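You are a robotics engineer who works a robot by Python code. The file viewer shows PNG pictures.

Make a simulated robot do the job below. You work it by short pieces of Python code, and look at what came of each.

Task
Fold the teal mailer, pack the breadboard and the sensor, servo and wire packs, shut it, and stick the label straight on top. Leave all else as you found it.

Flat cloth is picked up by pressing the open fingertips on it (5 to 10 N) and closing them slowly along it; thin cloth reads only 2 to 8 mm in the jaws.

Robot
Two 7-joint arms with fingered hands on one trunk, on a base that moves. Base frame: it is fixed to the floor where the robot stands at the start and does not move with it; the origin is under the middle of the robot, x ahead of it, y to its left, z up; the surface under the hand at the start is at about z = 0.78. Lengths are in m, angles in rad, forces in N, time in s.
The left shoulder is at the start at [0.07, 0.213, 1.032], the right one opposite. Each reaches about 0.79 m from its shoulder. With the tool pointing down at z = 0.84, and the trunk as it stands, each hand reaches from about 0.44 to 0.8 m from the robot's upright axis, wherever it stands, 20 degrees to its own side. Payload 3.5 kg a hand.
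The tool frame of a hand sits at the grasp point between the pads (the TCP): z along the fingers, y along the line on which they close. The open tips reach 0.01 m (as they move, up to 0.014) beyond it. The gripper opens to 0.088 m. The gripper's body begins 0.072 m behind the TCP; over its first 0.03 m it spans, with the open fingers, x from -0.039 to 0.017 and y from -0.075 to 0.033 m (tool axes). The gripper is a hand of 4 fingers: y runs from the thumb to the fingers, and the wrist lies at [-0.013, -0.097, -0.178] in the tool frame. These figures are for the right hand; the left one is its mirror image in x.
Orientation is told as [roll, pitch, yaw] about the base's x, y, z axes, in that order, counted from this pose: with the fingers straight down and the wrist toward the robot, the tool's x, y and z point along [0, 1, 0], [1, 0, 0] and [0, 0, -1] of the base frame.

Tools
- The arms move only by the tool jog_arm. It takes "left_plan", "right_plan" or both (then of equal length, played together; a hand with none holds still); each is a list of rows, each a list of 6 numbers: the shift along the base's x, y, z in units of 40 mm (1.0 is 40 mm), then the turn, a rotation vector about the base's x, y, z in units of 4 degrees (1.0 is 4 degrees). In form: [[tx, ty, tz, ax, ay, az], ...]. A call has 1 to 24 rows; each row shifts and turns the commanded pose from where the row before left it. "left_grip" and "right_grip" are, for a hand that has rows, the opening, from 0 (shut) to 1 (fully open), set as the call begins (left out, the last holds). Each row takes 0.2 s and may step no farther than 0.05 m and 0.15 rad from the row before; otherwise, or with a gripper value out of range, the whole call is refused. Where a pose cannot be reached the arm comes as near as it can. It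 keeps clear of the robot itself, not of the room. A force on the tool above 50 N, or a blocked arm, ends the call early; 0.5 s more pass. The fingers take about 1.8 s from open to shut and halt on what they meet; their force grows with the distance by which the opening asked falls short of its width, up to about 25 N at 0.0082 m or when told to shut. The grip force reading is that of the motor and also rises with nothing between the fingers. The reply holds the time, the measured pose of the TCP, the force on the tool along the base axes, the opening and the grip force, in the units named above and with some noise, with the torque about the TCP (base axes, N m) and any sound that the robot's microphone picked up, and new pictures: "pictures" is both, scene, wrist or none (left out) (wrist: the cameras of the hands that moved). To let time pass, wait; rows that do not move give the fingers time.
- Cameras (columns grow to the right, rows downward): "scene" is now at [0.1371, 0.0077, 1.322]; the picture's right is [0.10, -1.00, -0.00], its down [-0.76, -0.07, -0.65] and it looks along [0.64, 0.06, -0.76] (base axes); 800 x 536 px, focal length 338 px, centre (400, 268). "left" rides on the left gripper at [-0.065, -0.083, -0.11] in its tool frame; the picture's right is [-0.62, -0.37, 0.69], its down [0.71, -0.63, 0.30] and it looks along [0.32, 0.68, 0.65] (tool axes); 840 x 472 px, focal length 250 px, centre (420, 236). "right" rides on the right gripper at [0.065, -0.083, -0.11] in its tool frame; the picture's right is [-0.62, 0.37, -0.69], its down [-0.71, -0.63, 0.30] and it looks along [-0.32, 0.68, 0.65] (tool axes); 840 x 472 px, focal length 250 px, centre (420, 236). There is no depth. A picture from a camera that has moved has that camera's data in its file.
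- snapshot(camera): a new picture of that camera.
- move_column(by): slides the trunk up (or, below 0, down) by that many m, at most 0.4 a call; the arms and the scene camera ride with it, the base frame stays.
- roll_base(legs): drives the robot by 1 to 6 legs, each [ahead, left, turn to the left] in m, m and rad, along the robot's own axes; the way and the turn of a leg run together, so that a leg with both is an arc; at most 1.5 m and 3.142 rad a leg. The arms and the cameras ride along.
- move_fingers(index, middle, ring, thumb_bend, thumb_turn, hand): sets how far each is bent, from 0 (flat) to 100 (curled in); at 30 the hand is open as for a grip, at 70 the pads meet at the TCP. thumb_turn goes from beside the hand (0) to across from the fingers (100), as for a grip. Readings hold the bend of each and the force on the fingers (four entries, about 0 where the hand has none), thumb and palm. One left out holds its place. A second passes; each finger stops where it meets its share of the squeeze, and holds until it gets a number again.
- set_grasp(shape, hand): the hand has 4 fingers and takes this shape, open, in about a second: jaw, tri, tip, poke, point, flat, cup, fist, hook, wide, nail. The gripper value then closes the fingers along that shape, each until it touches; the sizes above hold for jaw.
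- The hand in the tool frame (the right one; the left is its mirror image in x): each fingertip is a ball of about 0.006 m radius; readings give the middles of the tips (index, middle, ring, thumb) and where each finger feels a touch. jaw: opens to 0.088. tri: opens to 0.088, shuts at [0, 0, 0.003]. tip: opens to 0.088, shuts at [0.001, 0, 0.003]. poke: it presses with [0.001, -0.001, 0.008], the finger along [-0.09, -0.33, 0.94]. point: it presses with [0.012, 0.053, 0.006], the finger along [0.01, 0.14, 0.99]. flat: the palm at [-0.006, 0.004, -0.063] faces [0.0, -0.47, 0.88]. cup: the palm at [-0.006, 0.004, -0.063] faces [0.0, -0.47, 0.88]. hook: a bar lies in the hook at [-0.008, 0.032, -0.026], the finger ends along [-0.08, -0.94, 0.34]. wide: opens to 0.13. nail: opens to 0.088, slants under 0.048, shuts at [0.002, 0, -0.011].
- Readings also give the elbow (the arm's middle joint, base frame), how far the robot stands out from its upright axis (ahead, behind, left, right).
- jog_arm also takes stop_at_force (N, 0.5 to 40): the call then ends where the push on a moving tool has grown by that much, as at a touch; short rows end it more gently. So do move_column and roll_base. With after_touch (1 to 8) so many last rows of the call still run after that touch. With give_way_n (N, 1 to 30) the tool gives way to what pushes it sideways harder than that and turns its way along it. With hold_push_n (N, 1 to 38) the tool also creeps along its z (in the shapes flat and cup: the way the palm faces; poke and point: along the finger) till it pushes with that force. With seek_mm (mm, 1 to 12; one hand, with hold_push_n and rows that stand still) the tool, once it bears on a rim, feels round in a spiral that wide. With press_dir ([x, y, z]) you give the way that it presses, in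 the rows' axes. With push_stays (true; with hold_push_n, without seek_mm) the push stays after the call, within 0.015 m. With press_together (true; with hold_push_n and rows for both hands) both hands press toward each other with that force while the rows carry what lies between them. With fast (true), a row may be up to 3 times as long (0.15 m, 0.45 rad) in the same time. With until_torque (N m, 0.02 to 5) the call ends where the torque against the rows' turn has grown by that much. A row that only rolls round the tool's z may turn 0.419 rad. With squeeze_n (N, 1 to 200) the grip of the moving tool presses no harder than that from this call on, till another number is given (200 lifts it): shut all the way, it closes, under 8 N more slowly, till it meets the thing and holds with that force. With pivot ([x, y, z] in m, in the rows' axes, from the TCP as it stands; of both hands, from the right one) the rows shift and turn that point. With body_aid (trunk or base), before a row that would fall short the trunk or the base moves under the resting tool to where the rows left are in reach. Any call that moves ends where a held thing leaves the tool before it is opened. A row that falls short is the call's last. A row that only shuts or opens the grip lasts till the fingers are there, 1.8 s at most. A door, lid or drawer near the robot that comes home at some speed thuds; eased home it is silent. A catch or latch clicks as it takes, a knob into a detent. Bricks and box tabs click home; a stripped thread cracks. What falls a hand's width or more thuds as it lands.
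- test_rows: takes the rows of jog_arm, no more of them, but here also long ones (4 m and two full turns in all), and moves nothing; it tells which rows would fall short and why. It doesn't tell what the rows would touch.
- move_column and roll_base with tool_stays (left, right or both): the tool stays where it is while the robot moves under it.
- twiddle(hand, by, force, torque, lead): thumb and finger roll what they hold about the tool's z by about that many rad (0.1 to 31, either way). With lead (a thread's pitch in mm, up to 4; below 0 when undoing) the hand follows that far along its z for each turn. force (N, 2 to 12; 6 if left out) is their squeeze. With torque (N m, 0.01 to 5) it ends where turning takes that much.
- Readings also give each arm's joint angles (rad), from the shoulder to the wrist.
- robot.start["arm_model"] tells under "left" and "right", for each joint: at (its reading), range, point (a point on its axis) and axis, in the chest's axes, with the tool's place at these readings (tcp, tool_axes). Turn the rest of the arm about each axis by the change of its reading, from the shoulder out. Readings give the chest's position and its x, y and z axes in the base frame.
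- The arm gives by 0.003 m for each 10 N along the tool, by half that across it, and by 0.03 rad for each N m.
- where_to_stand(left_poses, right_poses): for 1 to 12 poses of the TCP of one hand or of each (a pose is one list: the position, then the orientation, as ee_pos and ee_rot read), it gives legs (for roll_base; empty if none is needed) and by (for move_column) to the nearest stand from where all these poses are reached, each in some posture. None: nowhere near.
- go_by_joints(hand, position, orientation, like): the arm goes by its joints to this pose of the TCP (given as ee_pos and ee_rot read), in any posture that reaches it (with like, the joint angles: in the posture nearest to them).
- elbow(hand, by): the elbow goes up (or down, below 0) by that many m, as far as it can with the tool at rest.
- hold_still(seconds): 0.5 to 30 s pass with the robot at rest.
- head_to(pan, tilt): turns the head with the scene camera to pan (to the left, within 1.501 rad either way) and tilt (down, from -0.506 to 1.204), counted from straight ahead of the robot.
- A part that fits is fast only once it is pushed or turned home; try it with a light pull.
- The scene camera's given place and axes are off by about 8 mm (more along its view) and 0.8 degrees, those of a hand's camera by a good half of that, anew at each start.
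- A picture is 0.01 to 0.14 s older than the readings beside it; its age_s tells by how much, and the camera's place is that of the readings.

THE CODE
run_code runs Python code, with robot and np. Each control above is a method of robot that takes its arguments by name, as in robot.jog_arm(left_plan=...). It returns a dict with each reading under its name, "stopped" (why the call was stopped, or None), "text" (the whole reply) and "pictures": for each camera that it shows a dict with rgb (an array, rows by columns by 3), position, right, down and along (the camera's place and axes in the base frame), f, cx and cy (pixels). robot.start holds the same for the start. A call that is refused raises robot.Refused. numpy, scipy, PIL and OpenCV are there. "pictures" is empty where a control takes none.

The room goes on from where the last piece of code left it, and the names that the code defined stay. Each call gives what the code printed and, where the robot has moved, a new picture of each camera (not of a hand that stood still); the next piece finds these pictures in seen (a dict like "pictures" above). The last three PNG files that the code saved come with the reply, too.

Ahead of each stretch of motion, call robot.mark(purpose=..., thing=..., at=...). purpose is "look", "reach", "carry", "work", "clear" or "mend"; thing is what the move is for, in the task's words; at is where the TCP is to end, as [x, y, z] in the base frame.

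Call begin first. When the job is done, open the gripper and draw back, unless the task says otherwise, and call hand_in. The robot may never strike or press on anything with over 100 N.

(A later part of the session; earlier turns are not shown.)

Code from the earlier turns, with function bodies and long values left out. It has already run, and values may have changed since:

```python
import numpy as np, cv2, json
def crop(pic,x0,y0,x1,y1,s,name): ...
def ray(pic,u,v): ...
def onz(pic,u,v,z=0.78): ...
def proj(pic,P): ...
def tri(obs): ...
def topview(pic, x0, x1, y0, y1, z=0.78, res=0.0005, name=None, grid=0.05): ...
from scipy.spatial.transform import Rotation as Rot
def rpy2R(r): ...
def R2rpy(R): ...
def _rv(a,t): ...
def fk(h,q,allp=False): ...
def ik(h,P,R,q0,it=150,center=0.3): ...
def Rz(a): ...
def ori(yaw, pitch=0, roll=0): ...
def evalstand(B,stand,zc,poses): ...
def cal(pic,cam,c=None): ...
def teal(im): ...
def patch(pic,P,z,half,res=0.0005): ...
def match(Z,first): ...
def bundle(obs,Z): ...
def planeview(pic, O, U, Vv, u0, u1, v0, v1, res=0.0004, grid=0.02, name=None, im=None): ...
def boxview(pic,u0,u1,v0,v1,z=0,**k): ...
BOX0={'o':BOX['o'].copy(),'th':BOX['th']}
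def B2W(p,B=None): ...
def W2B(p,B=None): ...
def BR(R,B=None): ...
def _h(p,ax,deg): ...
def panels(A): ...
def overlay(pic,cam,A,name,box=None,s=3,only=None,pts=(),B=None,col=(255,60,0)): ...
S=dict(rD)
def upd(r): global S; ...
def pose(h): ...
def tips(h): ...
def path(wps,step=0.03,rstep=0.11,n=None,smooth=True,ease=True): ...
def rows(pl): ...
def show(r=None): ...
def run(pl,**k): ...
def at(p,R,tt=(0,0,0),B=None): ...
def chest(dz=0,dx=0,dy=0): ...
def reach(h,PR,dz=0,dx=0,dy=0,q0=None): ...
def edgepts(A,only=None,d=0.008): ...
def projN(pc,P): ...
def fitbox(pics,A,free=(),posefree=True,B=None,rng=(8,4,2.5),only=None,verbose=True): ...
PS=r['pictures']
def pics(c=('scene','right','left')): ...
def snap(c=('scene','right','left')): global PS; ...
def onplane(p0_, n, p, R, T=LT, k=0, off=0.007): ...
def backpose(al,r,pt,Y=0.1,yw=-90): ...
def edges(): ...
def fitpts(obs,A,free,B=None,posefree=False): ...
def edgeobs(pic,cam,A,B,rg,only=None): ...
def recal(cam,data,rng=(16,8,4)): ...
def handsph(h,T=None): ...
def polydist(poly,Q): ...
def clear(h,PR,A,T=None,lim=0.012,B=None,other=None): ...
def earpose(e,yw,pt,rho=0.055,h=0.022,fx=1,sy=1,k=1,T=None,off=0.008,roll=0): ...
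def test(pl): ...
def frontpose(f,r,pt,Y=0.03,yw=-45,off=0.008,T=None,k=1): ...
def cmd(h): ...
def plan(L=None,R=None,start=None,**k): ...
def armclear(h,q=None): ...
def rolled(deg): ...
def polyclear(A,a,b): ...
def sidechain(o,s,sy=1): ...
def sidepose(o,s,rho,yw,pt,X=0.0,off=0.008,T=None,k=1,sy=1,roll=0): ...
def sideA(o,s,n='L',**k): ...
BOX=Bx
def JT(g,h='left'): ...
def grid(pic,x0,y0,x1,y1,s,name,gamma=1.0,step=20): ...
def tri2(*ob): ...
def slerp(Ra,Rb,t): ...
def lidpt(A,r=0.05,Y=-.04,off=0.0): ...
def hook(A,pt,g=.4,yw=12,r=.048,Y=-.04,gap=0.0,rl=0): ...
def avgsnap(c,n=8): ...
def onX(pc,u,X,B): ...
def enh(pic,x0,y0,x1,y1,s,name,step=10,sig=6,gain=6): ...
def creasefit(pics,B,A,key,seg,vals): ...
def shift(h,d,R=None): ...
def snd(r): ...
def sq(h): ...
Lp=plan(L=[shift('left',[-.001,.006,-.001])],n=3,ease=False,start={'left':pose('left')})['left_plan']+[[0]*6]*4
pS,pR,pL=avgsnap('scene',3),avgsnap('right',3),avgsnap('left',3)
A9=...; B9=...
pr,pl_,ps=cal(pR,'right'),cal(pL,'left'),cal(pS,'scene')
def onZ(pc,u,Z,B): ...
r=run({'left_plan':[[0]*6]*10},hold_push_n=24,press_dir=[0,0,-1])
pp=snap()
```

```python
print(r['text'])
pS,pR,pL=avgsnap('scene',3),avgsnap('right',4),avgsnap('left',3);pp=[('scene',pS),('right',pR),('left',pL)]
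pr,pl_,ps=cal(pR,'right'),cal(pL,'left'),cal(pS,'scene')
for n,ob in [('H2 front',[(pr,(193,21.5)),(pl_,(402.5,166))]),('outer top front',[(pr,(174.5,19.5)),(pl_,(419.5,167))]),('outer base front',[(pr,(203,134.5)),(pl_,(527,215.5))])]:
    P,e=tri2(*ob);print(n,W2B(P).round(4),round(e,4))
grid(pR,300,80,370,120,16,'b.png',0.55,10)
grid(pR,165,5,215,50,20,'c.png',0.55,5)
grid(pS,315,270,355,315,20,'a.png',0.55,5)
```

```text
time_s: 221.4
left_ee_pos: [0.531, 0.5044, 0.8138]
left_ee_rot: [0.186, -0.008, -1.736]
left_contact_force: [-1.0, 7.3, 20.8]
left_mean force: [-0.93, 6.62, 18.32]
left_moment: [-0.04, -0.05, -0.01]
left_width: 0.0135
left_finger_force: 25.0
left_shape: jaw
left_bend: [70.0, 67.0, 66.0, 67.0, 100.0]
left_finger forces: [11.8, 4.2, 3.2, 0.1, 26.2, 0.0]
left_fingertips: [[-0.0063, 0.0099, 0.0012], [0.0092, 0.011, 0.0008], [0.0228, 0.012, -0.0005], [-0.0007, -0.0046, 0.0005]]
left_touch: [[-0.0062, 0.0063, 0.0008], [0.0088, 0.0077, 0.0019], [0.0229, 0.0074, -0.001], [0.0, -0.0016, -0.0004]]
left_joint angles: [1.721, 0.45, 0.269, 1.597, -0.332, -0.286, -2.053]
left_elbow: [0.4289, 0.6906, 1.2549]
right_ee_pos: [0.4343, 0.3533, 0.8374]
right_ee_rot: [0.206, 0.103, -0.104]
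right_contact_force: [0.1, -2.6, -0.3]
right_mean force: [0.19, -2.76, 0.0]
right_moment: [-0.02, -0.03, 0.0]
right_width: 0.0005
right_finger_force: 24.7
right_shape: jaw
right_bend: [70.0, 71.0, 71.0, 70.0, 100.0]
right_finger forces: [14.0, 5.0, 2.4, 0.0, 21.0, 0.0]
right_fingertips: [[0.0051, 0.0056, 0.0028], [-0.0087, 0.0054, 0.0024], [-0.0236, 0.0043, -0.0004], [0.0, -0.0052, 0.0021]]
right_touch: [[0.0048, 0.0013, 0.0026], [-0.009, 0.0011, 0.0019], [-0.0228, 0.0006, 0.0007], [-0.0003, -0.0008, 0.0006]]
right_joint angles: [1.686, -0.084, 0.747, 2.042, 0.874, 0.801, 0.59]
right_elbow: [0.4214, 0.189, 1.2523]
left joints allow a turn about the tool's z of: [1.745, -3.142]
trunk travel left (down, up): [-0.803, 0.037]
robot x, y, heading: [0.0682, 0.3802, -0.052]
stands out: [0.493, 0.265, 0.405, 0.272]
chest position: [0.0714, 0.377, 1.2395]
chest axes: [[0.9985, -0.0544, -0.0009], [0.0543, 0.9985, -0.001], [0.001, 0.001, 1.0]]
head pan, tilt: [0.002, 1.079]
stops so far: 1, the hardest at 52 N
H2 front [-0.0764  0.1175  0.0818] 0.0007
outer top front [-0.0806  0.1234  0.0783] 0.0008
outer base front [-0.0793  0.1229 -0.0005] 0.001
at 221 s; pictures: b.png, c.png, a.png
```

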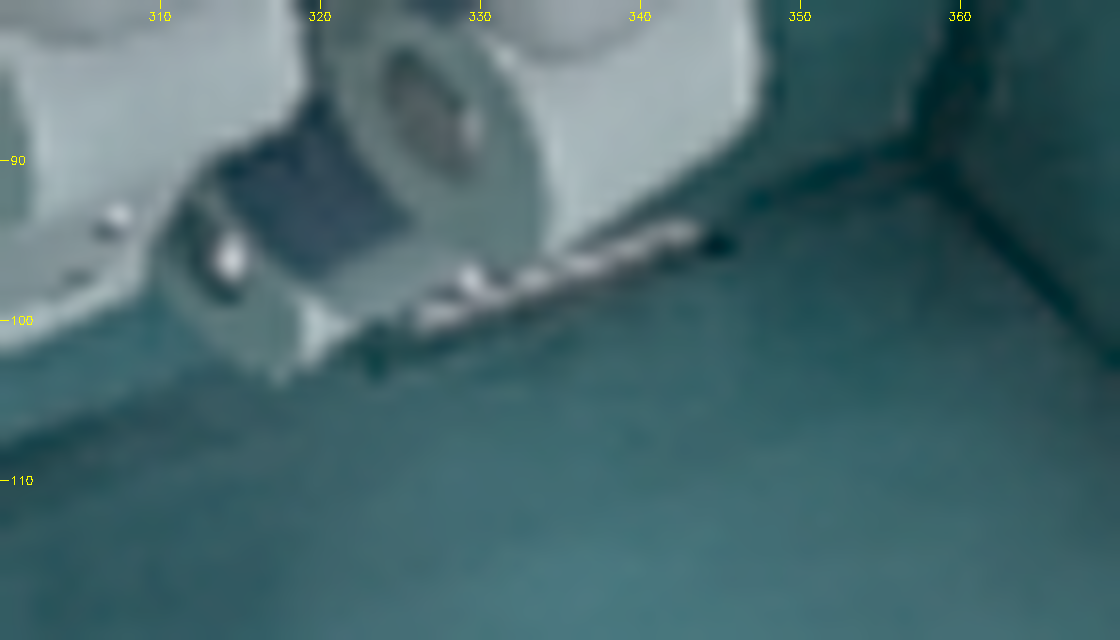

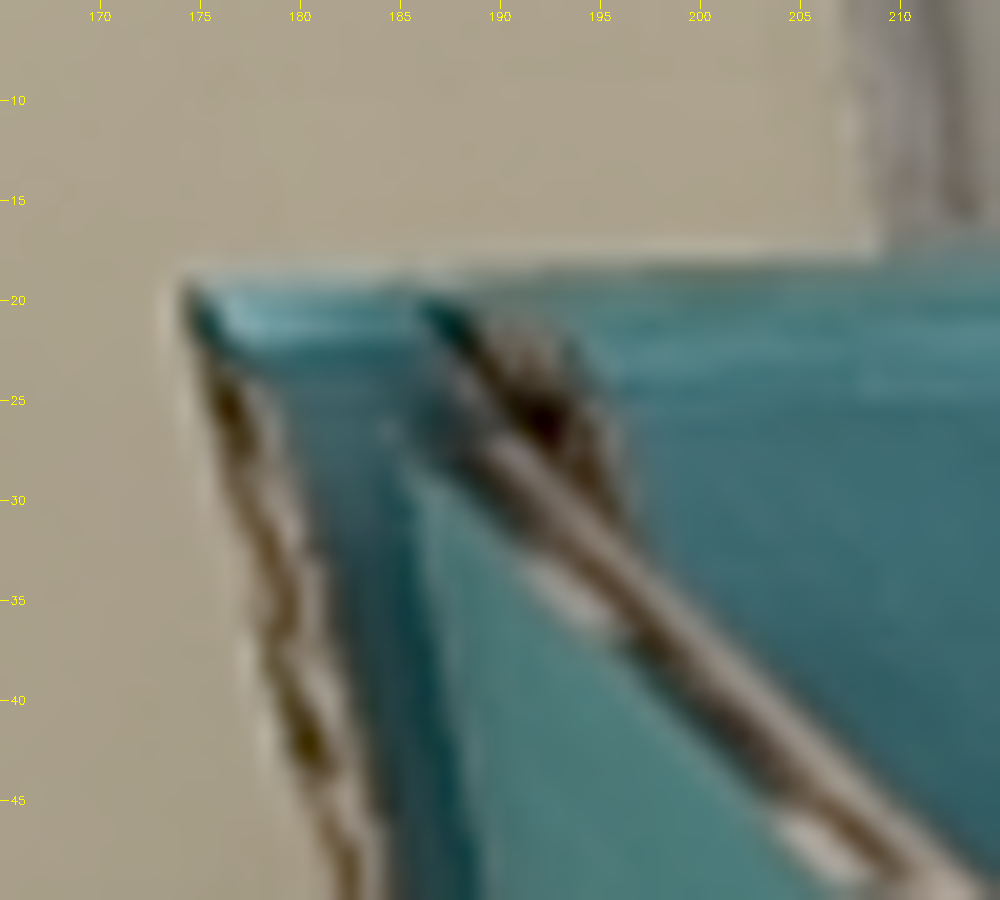

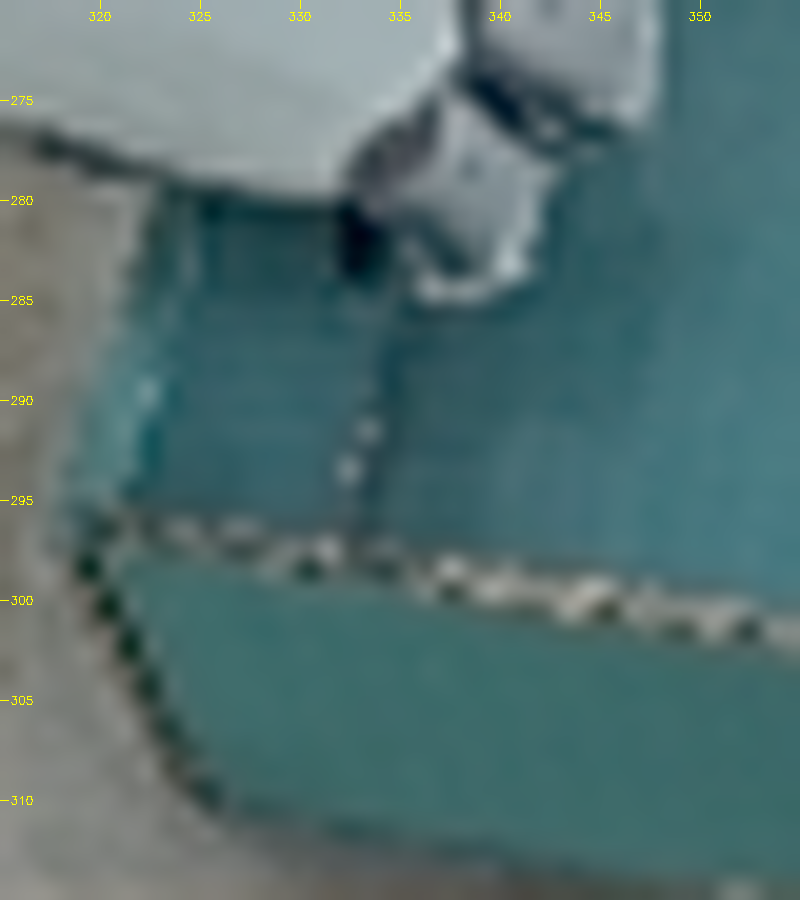

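```python
d=Rz(BOX['th'])@[0.0005,.002,0]
Lp=[(np.r_[d/2/.04,0,0,0]).tolist()]*2+[[0]*6]*10
r=run({'left_plan':Lp},hold_push_n=33,press_dir=[0,0,-1]);sq('left');print(S['left_touch'],[l for l in r['text'].split('\n') if not l.startswith(('left','right'))])
pR=avgsnap('right',3);pL=avgsnap('left',2)
grid(pR,140,0,420,170,4.2,'b.png',0.55,10)
grid(pL,360,100,560,260,5.5,'c.png',0.5,10)
```

```text
t 224.0 stopped: None left_mean force: [-1.78, 5.71, 25.88] right_mean force: [0.34, -2.39, 0.1]
  left B [-0.0124  0.12    0.0131] F [-3.9  6.  32.7] w 0.0139 ff [10.5, 4.0, 2.8, 0.1, 26.6, 12.5] q [ 1.66  0.44  0.28  1.52 -0.35 -0.3  -2.05]
  right B [-0.0801 -0.048   0.0559] F [ 2.1 -1.7  1.3] w 0.0004 ff [14.2, 4.7, 2.9, 0.0, 20.5, 0.0] q [ 1.69 -0.08  0.75  2.04  0.87  0.8   0.59]
w 0.0139 gf 24.7 thumb [-0.0117  0.1247  0.0129] idx [-0.018   0.1099  0.0108] []
[[-0.0061, 0.0064, 0.001], [0.0089, 0.0076, 0.0004], [0.0219, 0.0079, -0.0014], [0.0007, -0.0018, -0.0003]] ['time_s: 224.0', 'trunk travel left (down, up): [-0.803, 0.037]', 'robot x, y, heading: [0.0682, 0.3802, -0.052]', 'stands out: [0.495, 0.265, 0.399, 0.273]', 'chest position: [0.0687, 0.3764, 1.2404]', 'chest axes: [[0.9985, -0.0542, 0.0005], [0.0542, 0.9985, -0.0005], [-0.0005, 0.0005, 1.0]]', 'head pan, tilt: [0.002, 1.079]', 'stops so far: 1, the hardest at 52 N']
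at 224 s; pictures: scene, left, b.png, c.png
```

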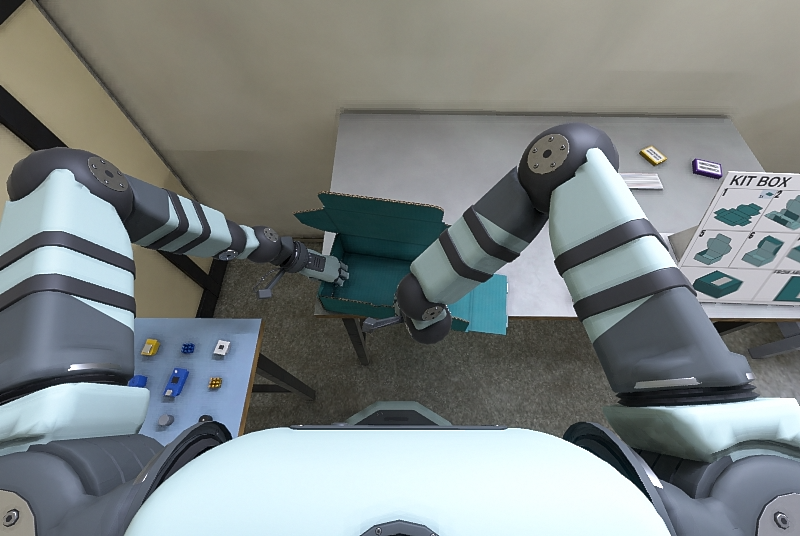

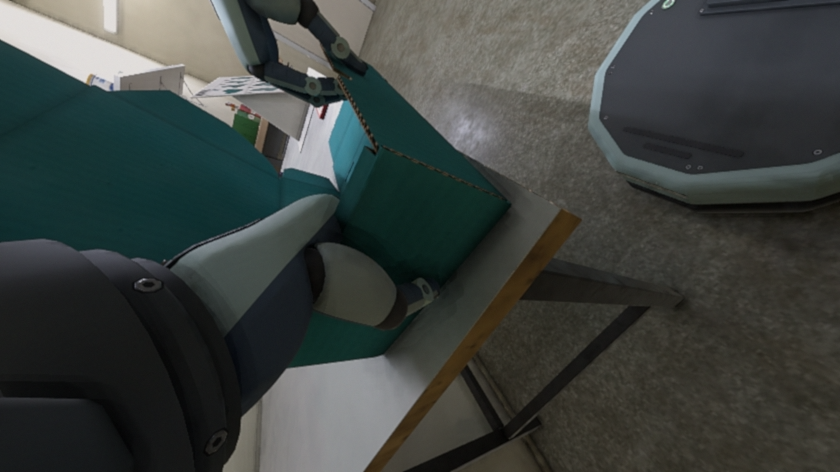

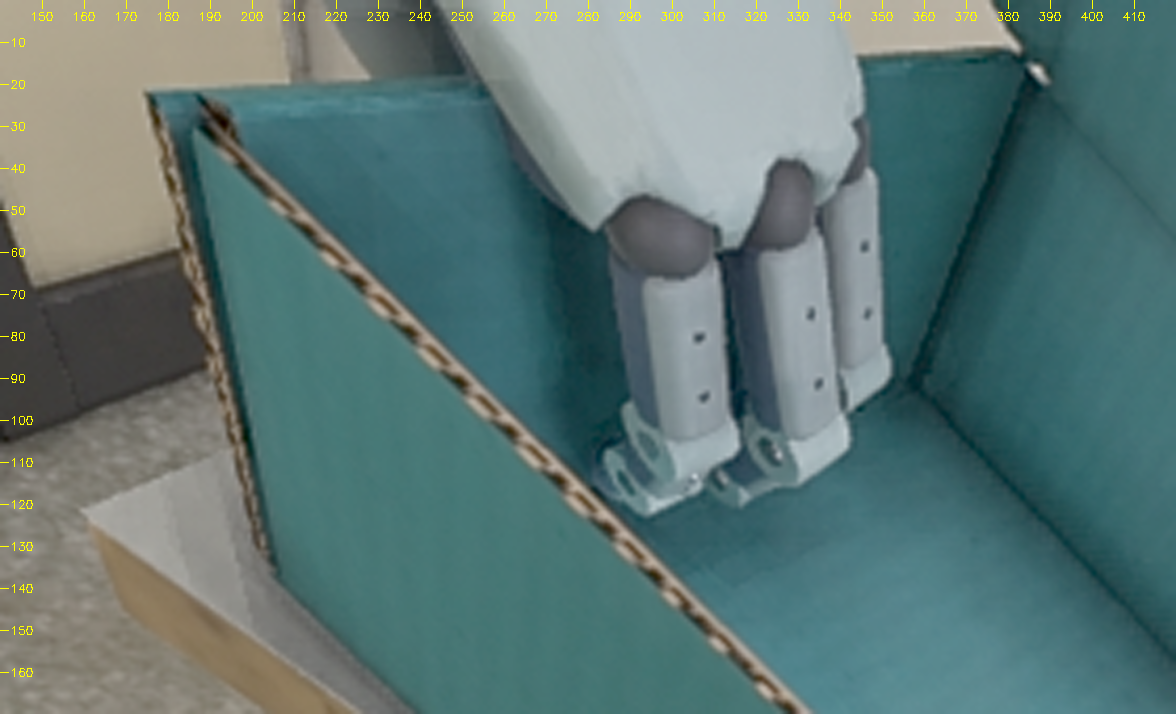

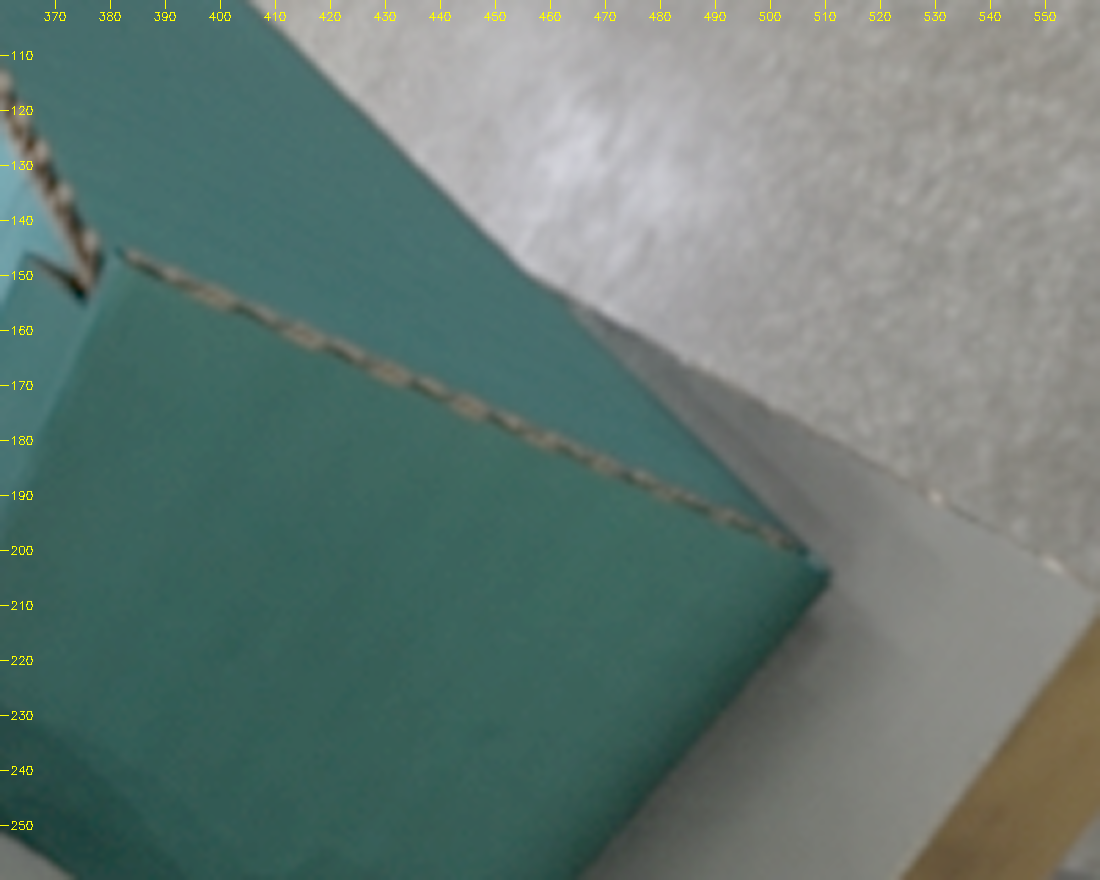

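```python
pS=avgsnap('scene',4);pL=avgsnap('left',4);pR=avgsnap('right',4)
pr,pl_,ps=cal(pR,'right'),cal(pL,'left'),cal(pS,'scene')
for n,ob in [('H2 front',[(pr,(193.5,24.5)),(pl_,(364,146))]),('outer top front',[(pr,(175,22.3)),(pl_,(381.5,146))]),('outer base front',[(pr,(204.5,136)),(pl_,(511,205.5))])]:
    P,e=tri2(*ob);print(n,W2B(P).round(4),round(e,4))
grid(pR,165,5,215,50,20,'c.png',0.55,5)
grid(pS,315,270,355,315,20,'a.png',0.55,5)
grid(pL,340,120,400,180,15,'b.png',0.5,5)
print(robot.start.keys() if hasattr(robot.start,'keys') else '')
```

```text
H2 front [-0.0761  0.118   0.0808] 0.0012
outer top front [-0.0803  0.124   0.0773] 0.0012
outer base front [-0.0787  0.123  -0.0022] 0.0011
dict_keys(['stopped', 'text', 'time_s', 'left_ee_pos', 'left_ee_rot', 'left_contact_force', 'left_moment', 'left_width', 'left_finger_force', 'left_shape', 'left_bend', 'left_finger forces', 'left_fingertips', 'left_joint angles', 'left_elbow', 'right_ee_pos', 'right_ee_rot', 'right_contact_force', 'right_moment', 'right_width', 'right_finger_force', 'right_shape', 'right_bend', 'right_finger forces', 'right_fingertips', 'right_joint angles', 'right_elbow', 'trunk travel left (down, up)', 'robot x, y, heading', 'stands out', 'chest position', 'chest axes', 'head pan, tilt', 'pictures', 'arm_model'])
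at 224 s; pictures: c.png, a.png, b.png
```

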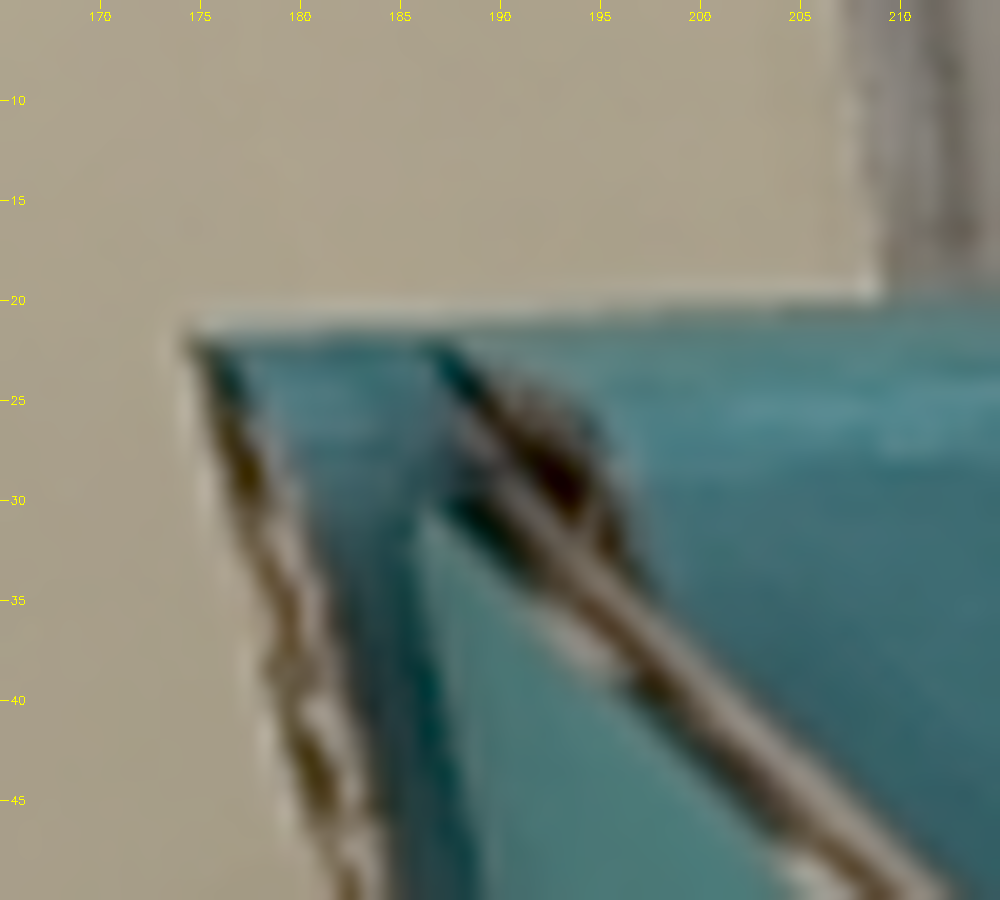

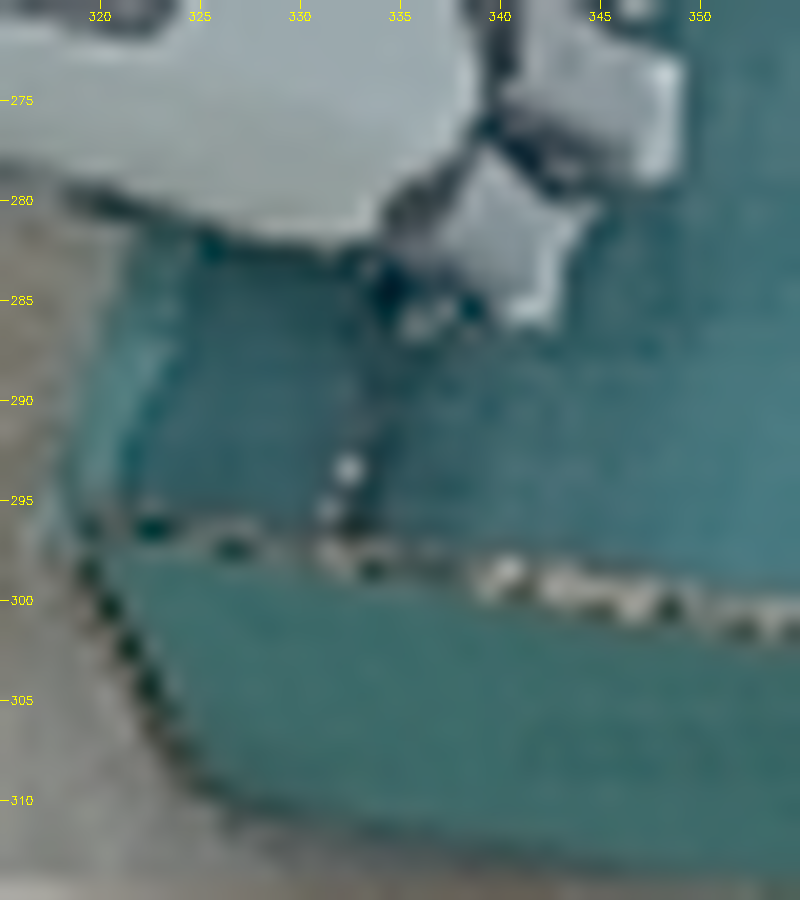

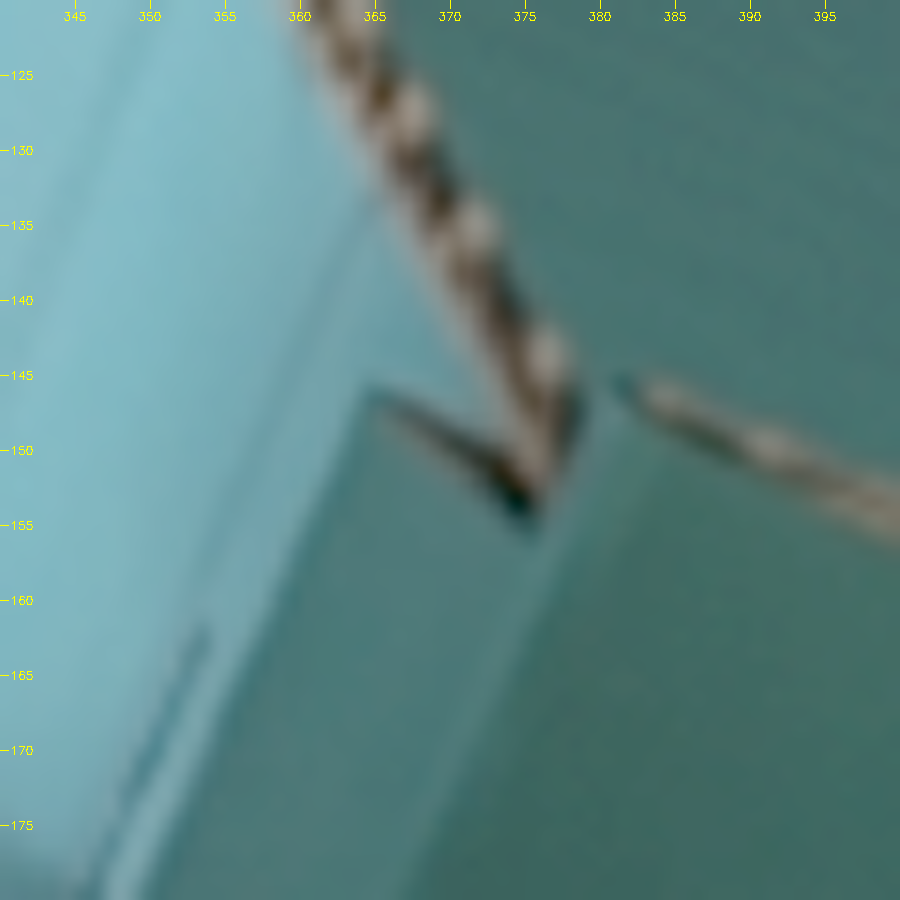

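```python
r=run({'left_plan':[[0]*6]*8},hold_push_n=35,press_dir=[0,0,-1],squeeze_n=7,left_grip=0);sq('left');print(S['left_touch'],[l for l in r['text'].split('\n') if not l.startswith(('left','right'))])
pR=avgsnap('right',3);pL=avgsnap('left',3)
grid(pR,140,0,420,170,4.2,'b.png',0.55,10)
grid(pL,340,120,400,180,15,'a.png',0.5,5)
grid(pR,165,5,215,50,20,'c.png',0.55,5)
```

```text
t 225.8 stopped: None left_mean force: [-2.12, 2.64, 31.71] right_mean force: [0.68, -0.62, 0.47]
  left B [-0.0133  0.1169  0.0088] F [-3.9  1.  36. ] w 0.0154 ff [8.3, 0.0, 0.0, 0.0, 6.8, 23.9] q [ 1.64  0.42  0.28  1.51 -0.35 -0.3  -2.04]
  right B [-0.0805 -0.0482  0.056 ] F [2.3 0.2 0.1] w 0.0004 ff [14.2, 4.8, 3.0, 0.0, 20.5, 0.0] q [ 1.69 -0.08  0.75  2.04  0.87  0.8   0.59]
w 0.0154 gf 7.1 thumb [-0.0123  0.1261  0.0074] idx [-0.0177  0.1083  0.0077] ['heard: click, click']
[[-0.0084, 0.0083, 0.0072], None, None, [0.0015, -0.0047, 0.0025]] ['time_s: 225.8', 'trunk travel left (down, up): [-0.803, 0.037]', 'robot x, y, heading: [0.0682, 0.3802, -0.052]', 'stands out: [0.495, 0.265, 0.395, 0.274]', 'chest position: [0.0686, 0.3759, 1.2402]', 'chest axes: [[0.9985, -0.0543, 0.0009], [0.0543, 0.9985, 0.0001], [-0.0009, -0.0001, 1.0]]', 'head pan, tilt: [0.002, 1.079]', 'heard: click, click', 'stops so far: 1, the hardest at 52 N']
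at 226 s; pictures: scene, left, b.png, a.png, c.png
```

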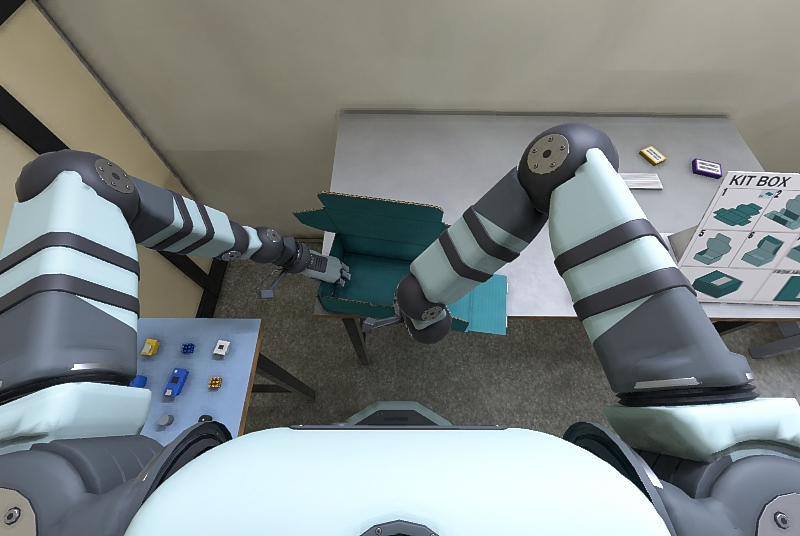

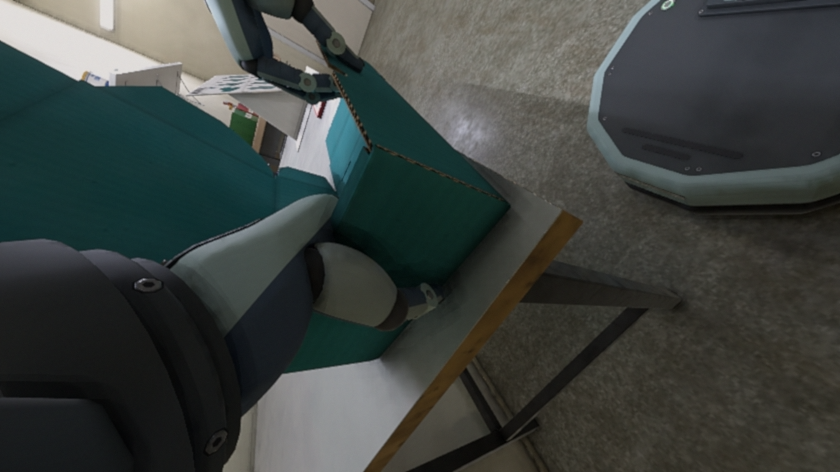

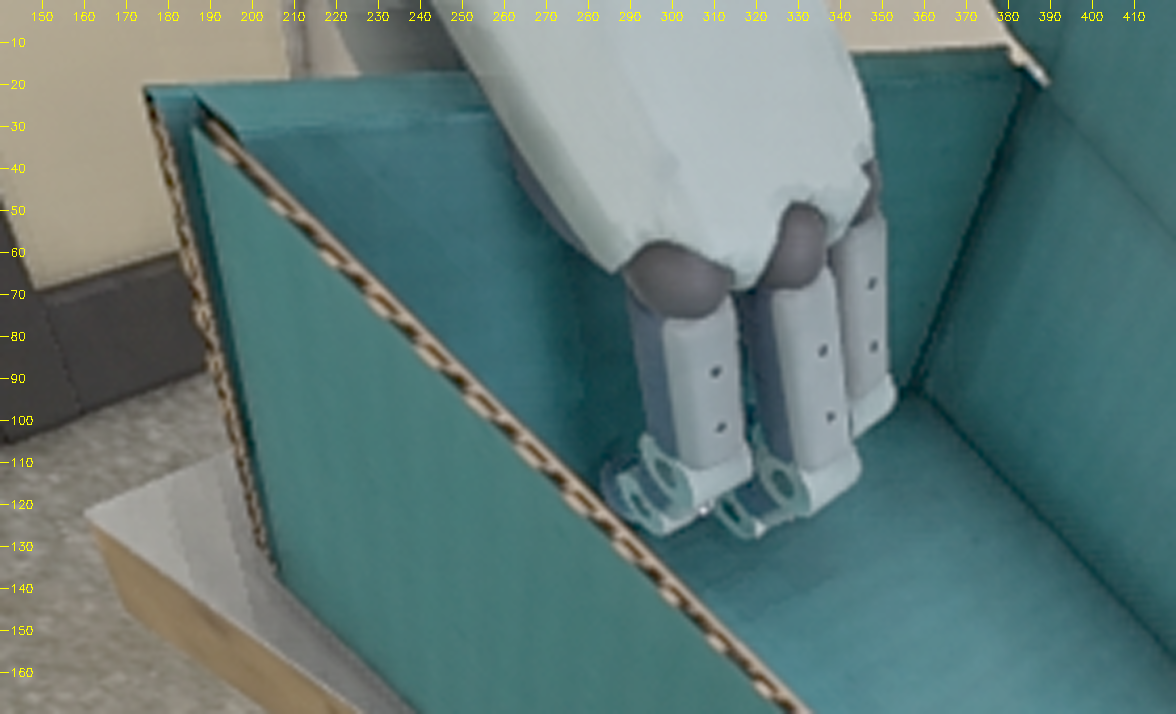

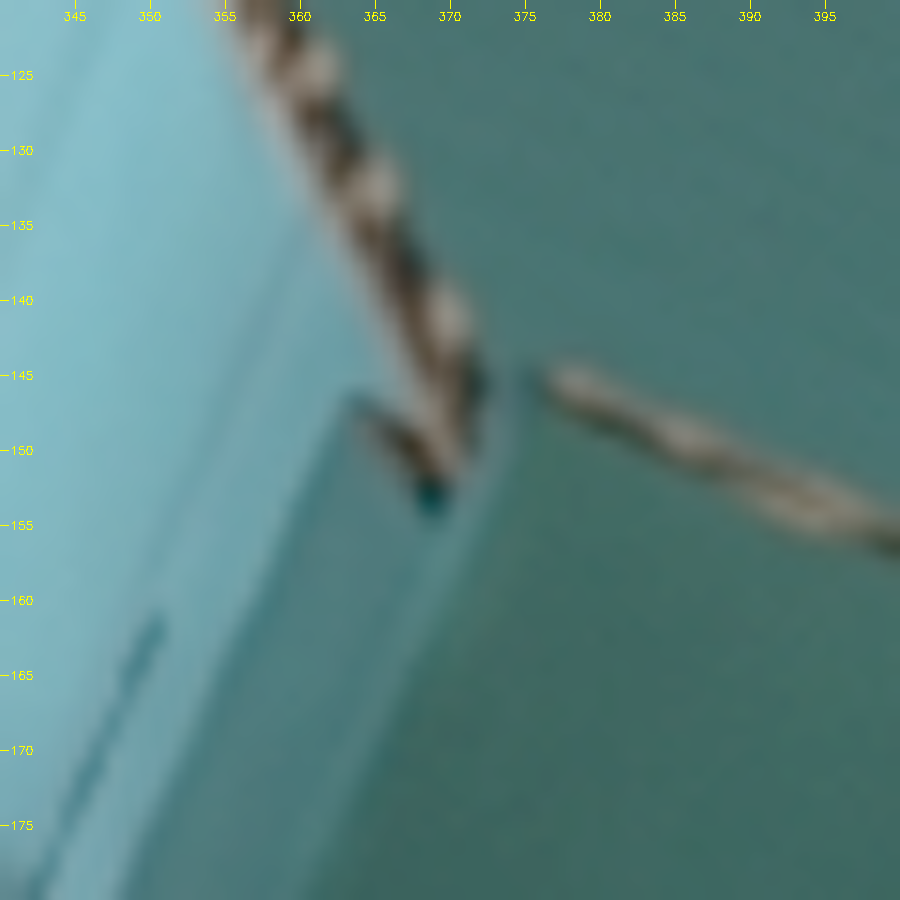

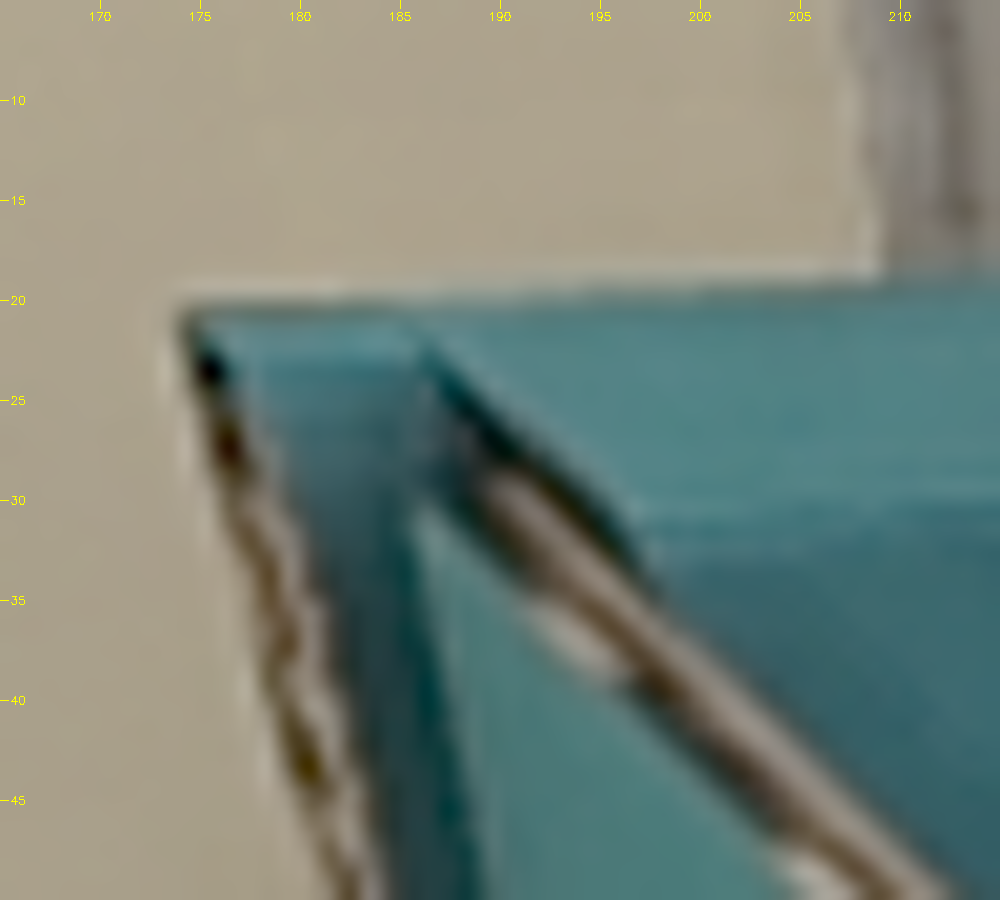

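```python
def show(r=None):
    r=r or S
    print('t',r['time_s'],'stopped:',r['stopped'],*[ '%s: %s'%(k,r[k]) for k in r if 'heard' in k or 'mean' in k])
    for h in ['left','right']:
        P=np.array(r[h+'_ee_pos'])
        print(' ',h,'B',W2B(P).round(4),'F',np.round(np.array(r[h+'_contact_force'])@Rz(BOX['th']),1),'w',r[h+'_width'],'ff',r[h+'_finger forces'],'q',np.round(r[h+'_joint angles'],2))
pS=avgsnap('scene',2);pp=[('scene',pS),('right',pR),('left',pL)]
A9.update(oL=90,sL=90,iL=90,eFL=90,eBL=90,back=89.5,lid=16,tuck=5)
B9,A9=fitbox(pp,A9,free=['front','lid','tuck','dR'],rng=(5,3,2),only=['base','front','eFR','oR','iR','oL','lid','tuck','dR']);BOX.update(B9);print(BOX)
def tedge(Y):
    e0=W2B(B2W([-.104,0,0],BOX0));e1=W2B(B2W([-.104,-.5,0],BOX0));return e0[0]+(e1[0]-e0[0])*(Y-e0[1])/(e1[1]-e0[1])
print([round(tedge(Y),4) for Y in [.12,0,-.12,-.2,-.29]])
from scipy.optimize import brentq
def holder(h,X,Y,yw,rl):
    T=JT(1,h);T[:,2]=[.002,.003,0,.001]
    f=lambda pt:(lambda z:z[:3].min()-z[3])((T@ori(yw,pt,rl).T)[:,2])
    pt=brentq(f,-20,20);Rb=ori(yw,pt,rl);z=(T@Rb.T)[:,2].min()
    return at([X,Y,.006-z],Rb),pt
def lidmax(h,PR,T,A):
    N,C,Rr=handsph(h,T);Q=W2B(PR[0]+C@PR[1].T)
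    for a in np.arange(25,-60,-1.):
        P_=panels({**A,'lid':a})[0];n=panels({**A,'lid':a})[1]['lid']
        d=(Q-n[:3,3])@n[:3,2]-Rr
        ins=(np.abs(Q[:,1])<.19)&(Q[:,2]>.08)
        if d[ins].min()>0: return a
for X in [.018,.03]:
  for yw in [-84,-95]:
    for rl in [-10,-15,-22]:
        PR,pt=holder('left',X,.042,yw,rl)
        print(X,yw,rl,round(pt,1),reach('left',PR)[0],'lid',lidmax('left',PR,JT(1),A9),clear('left',PR,{**A9,'lid':-40},T=JT(1),other=pose('right')))
```

```text
fit: shift [-0.0002 -0.0006] turn -0.83 {'front': 90.2, 'lid': 16.0, 'tuck': 4.5, 'dR': -0.0} med 0.82 {'base': 50, 'front': 83, 'lid': 11, 'tuck': 34, 'oL': 33, 'eFR': 26, 'dR': 24, 'oR': 17, 'iR': 42}
{'o': array([0.5211, 0.3856, 0.7828]), 'th': np.float64(-0.21722981463132696)}
[np.float64(-0.0943), np.float64(-0.0745), np.float64(-0.0547), np.float64(-0.0415), np.float64(-0.0266)]
0.018 -84 -10 2.1 0.61 lid -6.0 tip3/base:-1 tip1/base:0 tip2/base:1 tip0/base:3
0.018 -84 -15 3.0 0.60 lid -15.0 tip3/base:-1 tip2/base:0 tip1/base:1 tip0/base:5 palm/back:6 palm/lid:6 cuff/sL:9
0.018 -84 -22 4.8 0.56 lid None palm/back:-3 palm/lid:-3 cuff/dL:-1 tip3/base:-1 cuff/lid:-1 tip2/base:0 cuff/sL:2
0.018 -95 -10 2.1 0.54 lid -18.0 tip3/base:-1 tip1/base:0 tip2/base:1 tip0/base:3 palm/back:10 palm/lid:10
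0.018 -95 -15 3.0 0.51 lid -32.0 tip3/base:-1 tip2/base:0 tip1/base:1 palm/back:3 palm/lid:3 cuff/lid:4 tip0/base:5
0.018 -95 -22 4.8 0.33 lid None cuff/lid:-10 cuff/dL:-10 palm/lid:-7 palm/back:-7 tip3/base:-1 tip2/base:0 cuff/back:2
0.03 -84 -10 2.1 0.59 lid -15.0 tip3/base:-1 tip1/base:0 palm/back:0 palm/lid:0 tip2/base:1 f2/back:3 tip0/base:3
0.03 -84 -15 3.0 0.57 lid None palm/back:-6 palm/lid:-6 f2/back:-2 tip3/base:-1 tip2/base:0 tip1/base:1 tip2/back:3
0.03 -84 -22 4.8 0.50 lid None palm/back:-15 palm/lid:-15 cuff/dL:-10 cuff/lid:-10 f2/back:-7 tip3/base:-1 tip2/back:0
0.03 -95 -10 2.1 0.52 lid None tip3/base:-1 palm/back:-1 palm/lid:-1 tip1/base:0 tip2/base:1 tip0/base:3 cuff/lid:5
0.03 -95 -15 3.0 0.48 lid None palm/back:-8 palm/lid:-8 cuff/lid:-5 cuff/dL:-2 tip3/base:-1 tip2/base:0 tip1/base:1
0.03 -95 -22 4.8 X8 lid None cuff/lid:-19 cuff/dL:-19 palm/lid:-16 palm/back:-16 f2/back:-4 tip3/base:-1 tip2/base:0
at 226 s; pictures: none, as the robot has not moved
```

```python
A9.update(dL=11)
PH,pt=holder('left',.018,.04,-86,-13)
P,R=pose('left');pb=W2B(P)
WL=[(B2W(pb+[0,0,.004]),R),(B2W([-.013,.112,.06]),R),at([-.013,.098,.103],ori(-88,-4,9)),at([-.012,.05,.098],ori(-86,-4,8)),at([-.008,.04,.045],ori(-86,0,5)),(PH[0]+[0,0,.012],PH[1])]
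pa=[cmd('left')]+path(WL,step=.025);pa.insert(1,((pa[0][0]+pa[1][0])/2,R));q=None
for i,PR in enumerate(pa):
    g=min(1,.17+.11*i);m,q=reach('left',PR,q0=q)
    print(i,W2B(PR[0]).round(3),m,clear('left',PR,A9,T=JT(g),other=pose('right')))
pl={'left_plan':rows(pa)};test(pl)
```

```text
0 [-0.014  0.117 -0.001] 0.82 palm/oL:-14 palm/sL:-14 palm/iL:-14 palm/eFL:-9 tip0/base:-5 tip2/base:-4 tip1/base:-3
1 [-0.014  0.117  0.006] 0.82 palm/sL:-13 palm/iL:-13 palm/oL:-8 palm/eFL:-7 tip0/base:-5 tip1/base:-3 thb/oL:1
2 [-0.015  0.117  0.013] 0.83 palm/sL:-10 palm/iL:-10 palm/oL:-5 palm/eFL:-2 thb/oL:1 thb/sL:1 tip0/base:1
3 [-0.014  0.117  0.024] 0.83 palm/sL:1 palm/iL:1 palm/oL:3 thb/oL:5 thb/sL:5 palm/eFL:9 thb/iL:11
4 [-0.013  0.114  0.048] 0.84 
5 [-0.013  0.109  0.074] 0.83 
6 [-0.013  0.102  0.1  ] 0.76 
7 [-0.013  0.083  0.102] 0.74 
8 [-0.012  0.054  0.099] 0.70 
9 [-0.011  0.045  0.086] 0.69 f0/other f0:39
10 [-0.009  0.041  0.056] 0.68 f0/other f0:36
11 [-0.006  0.039  0.039] 0.67 cuff/dL:5 f0/other f0:38
12 [0.001 0.038 0.028] 0.64 cuff/dL:-21 cuff/lid:-5 cuff/tuck:5
13 [0.012 0.039 0.022] 0.61 cuff/dL:-35 cuff/lid:-22 palm/lid:2
14 [0.018 0.04  0.021] 0.59 cuff/dL:-34 cuff/lid:-30 palm/lid:-7 palm/back:10 tip3/base:11
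14 rows: ok
at 226 s; pictures: scene
```

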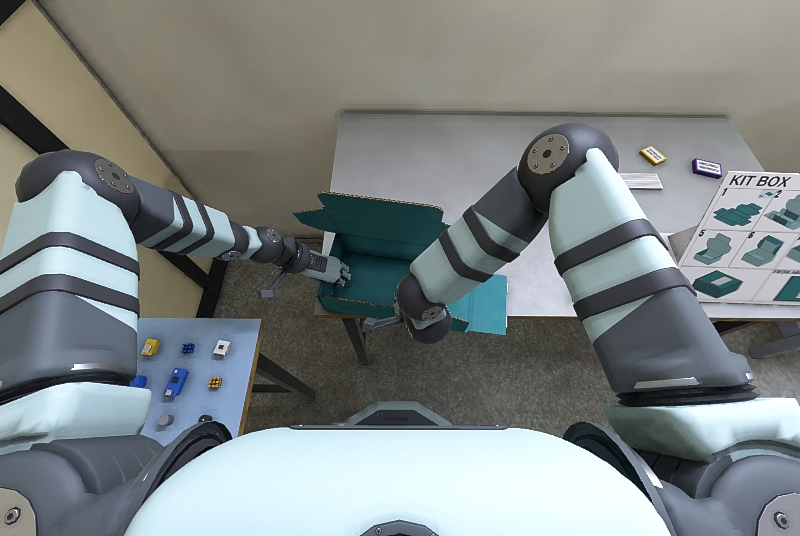

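```python
T1=JT(1);T1[:,2]=[.002,.003,0,.001]
def rollabout(PR,T,deg,ks=(1,3)):
    tp_=PR[0]+T@PR[1].T;ax=tp_[ks[0]]-tp_[ks[1]];ax[2]=0;ax/=np.linalg.norm(ax);pv=(tp_[ks[0]]+tp_[ks[1]])/2-[0,0,.006]
    Q=Rot.from_rotvec(ax*np.radians(deg)).as_matrix();return pv+Q@(PR[0]-pv),Q@PR[1]
PU=rollabout(PH,T1,15);print(W2B(PU[0]).round(4),W2B(PU[0]+T1@PU[1].T).round(4),W2B(PU[0]+PU[1]@[.013,-.097,-.178]).round(3))
WL=[(B2W(pb+[0,0,.004]),R),(B2W([-.013,.112,.06]),R),at([-.013,.098,.103],ori(-88,-4,9)),at([-.012,.05,.098],ori(-86,-4,8)),at([-.004,.04,.048],ori(-86,0,5)),(PU[0]+[0,0,.005],PU[1])]
pa=[cmd('left')]+path(WL,step=.028);pa.insert(1,((pa[0][0]+pa[1][0])/2,R))
pl={'left_plan':rows(pa)}
robot.mark(purpose='reach',thing='teal mailer (floor, to hold it down)',at=PU[0].tolist())
if test(pl):
    r=run(pl,left_grip=1,squeeze_n=200)
    if not r['stopped']:
        robot.mark(purpose='work',thing='teal mailer (hold the floor, keep the lid back)',at=PH[0].tolist())
        P,R=pose('left');T=np.array(S['left_fingertips'])
        rr=rows([(P,R)]+[rollabout((P,R),T,-15*t) for t in (.2,.5,.8,1)])
        r=run({'left_plan':[[0]*6]*3+rr+[[0]*6]*2},hold_push_n=18,push_stays=True,press_dir=[0,0,-1])
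pp=snap()
grid(PS['scene'],280,140,540,345,4.5,'a.png',0.6,10)
grid(PS['right'],140,0,420,170,4.2,'b.png',0.55,10)
```

```text
[0.0158 0.0396 0.0078] [[ 0.0144 -0.0096  0.0065]
 [ 0.0285 -0.0096  0.006 ]
 [ 0.0423 -0.0086  0.0095]
 [ 0.0123  0.0895  0.0058]] [0.016 0.14  0.184]
12 rows: ok
t 228.7 stopped: None
  left B [0.0119 0.0438 0.0091] F [-2.   1.3  4.5] w 0.0819 ff [0.0, 4.0, 0.1, 0.1, 0.5, 0.1] q [ 1.58  0.24  0.4   1.34 -0.26 -0.41 -1.8 ]
  right B [-0.0772 -0.0488  0.0548] F [ 1.1 -1.1 -0.9] w 0.0004 ff [13.8, 4.4, 2.4, 0.1, 19.1, 0.1] q [ 1.68 -0.09  0.74  2.04  0.87  0.81  0.59]
t 231.1 stopped: None left_mean force: [-2.41, 5.78, 20.36] right_mean force: [1.69, -1.26, -0.18]
  left B [0.0146 0.0459 0.0098] F [-4.3  5.3 19.6] w 0.0789 ff [0.1, 13.9, 0.1, 0.1, 5.9, 0.1] q [ 1.44  0.2   0.48  1.   -0.23 -0.83 -1.62]
  right B [-0.0773 -0.0481  0.0551] F [ 2.3 -1.2 -0.6] w 0.0004 ff [13.8, 4.6, 2.6, 0.0, 18.8, 0.0] q [ 1.68 -0.09  0.74  2.04  0.87  0.8   0.59]
at 232 s; pictures: scene, left, a.png, b.png
```

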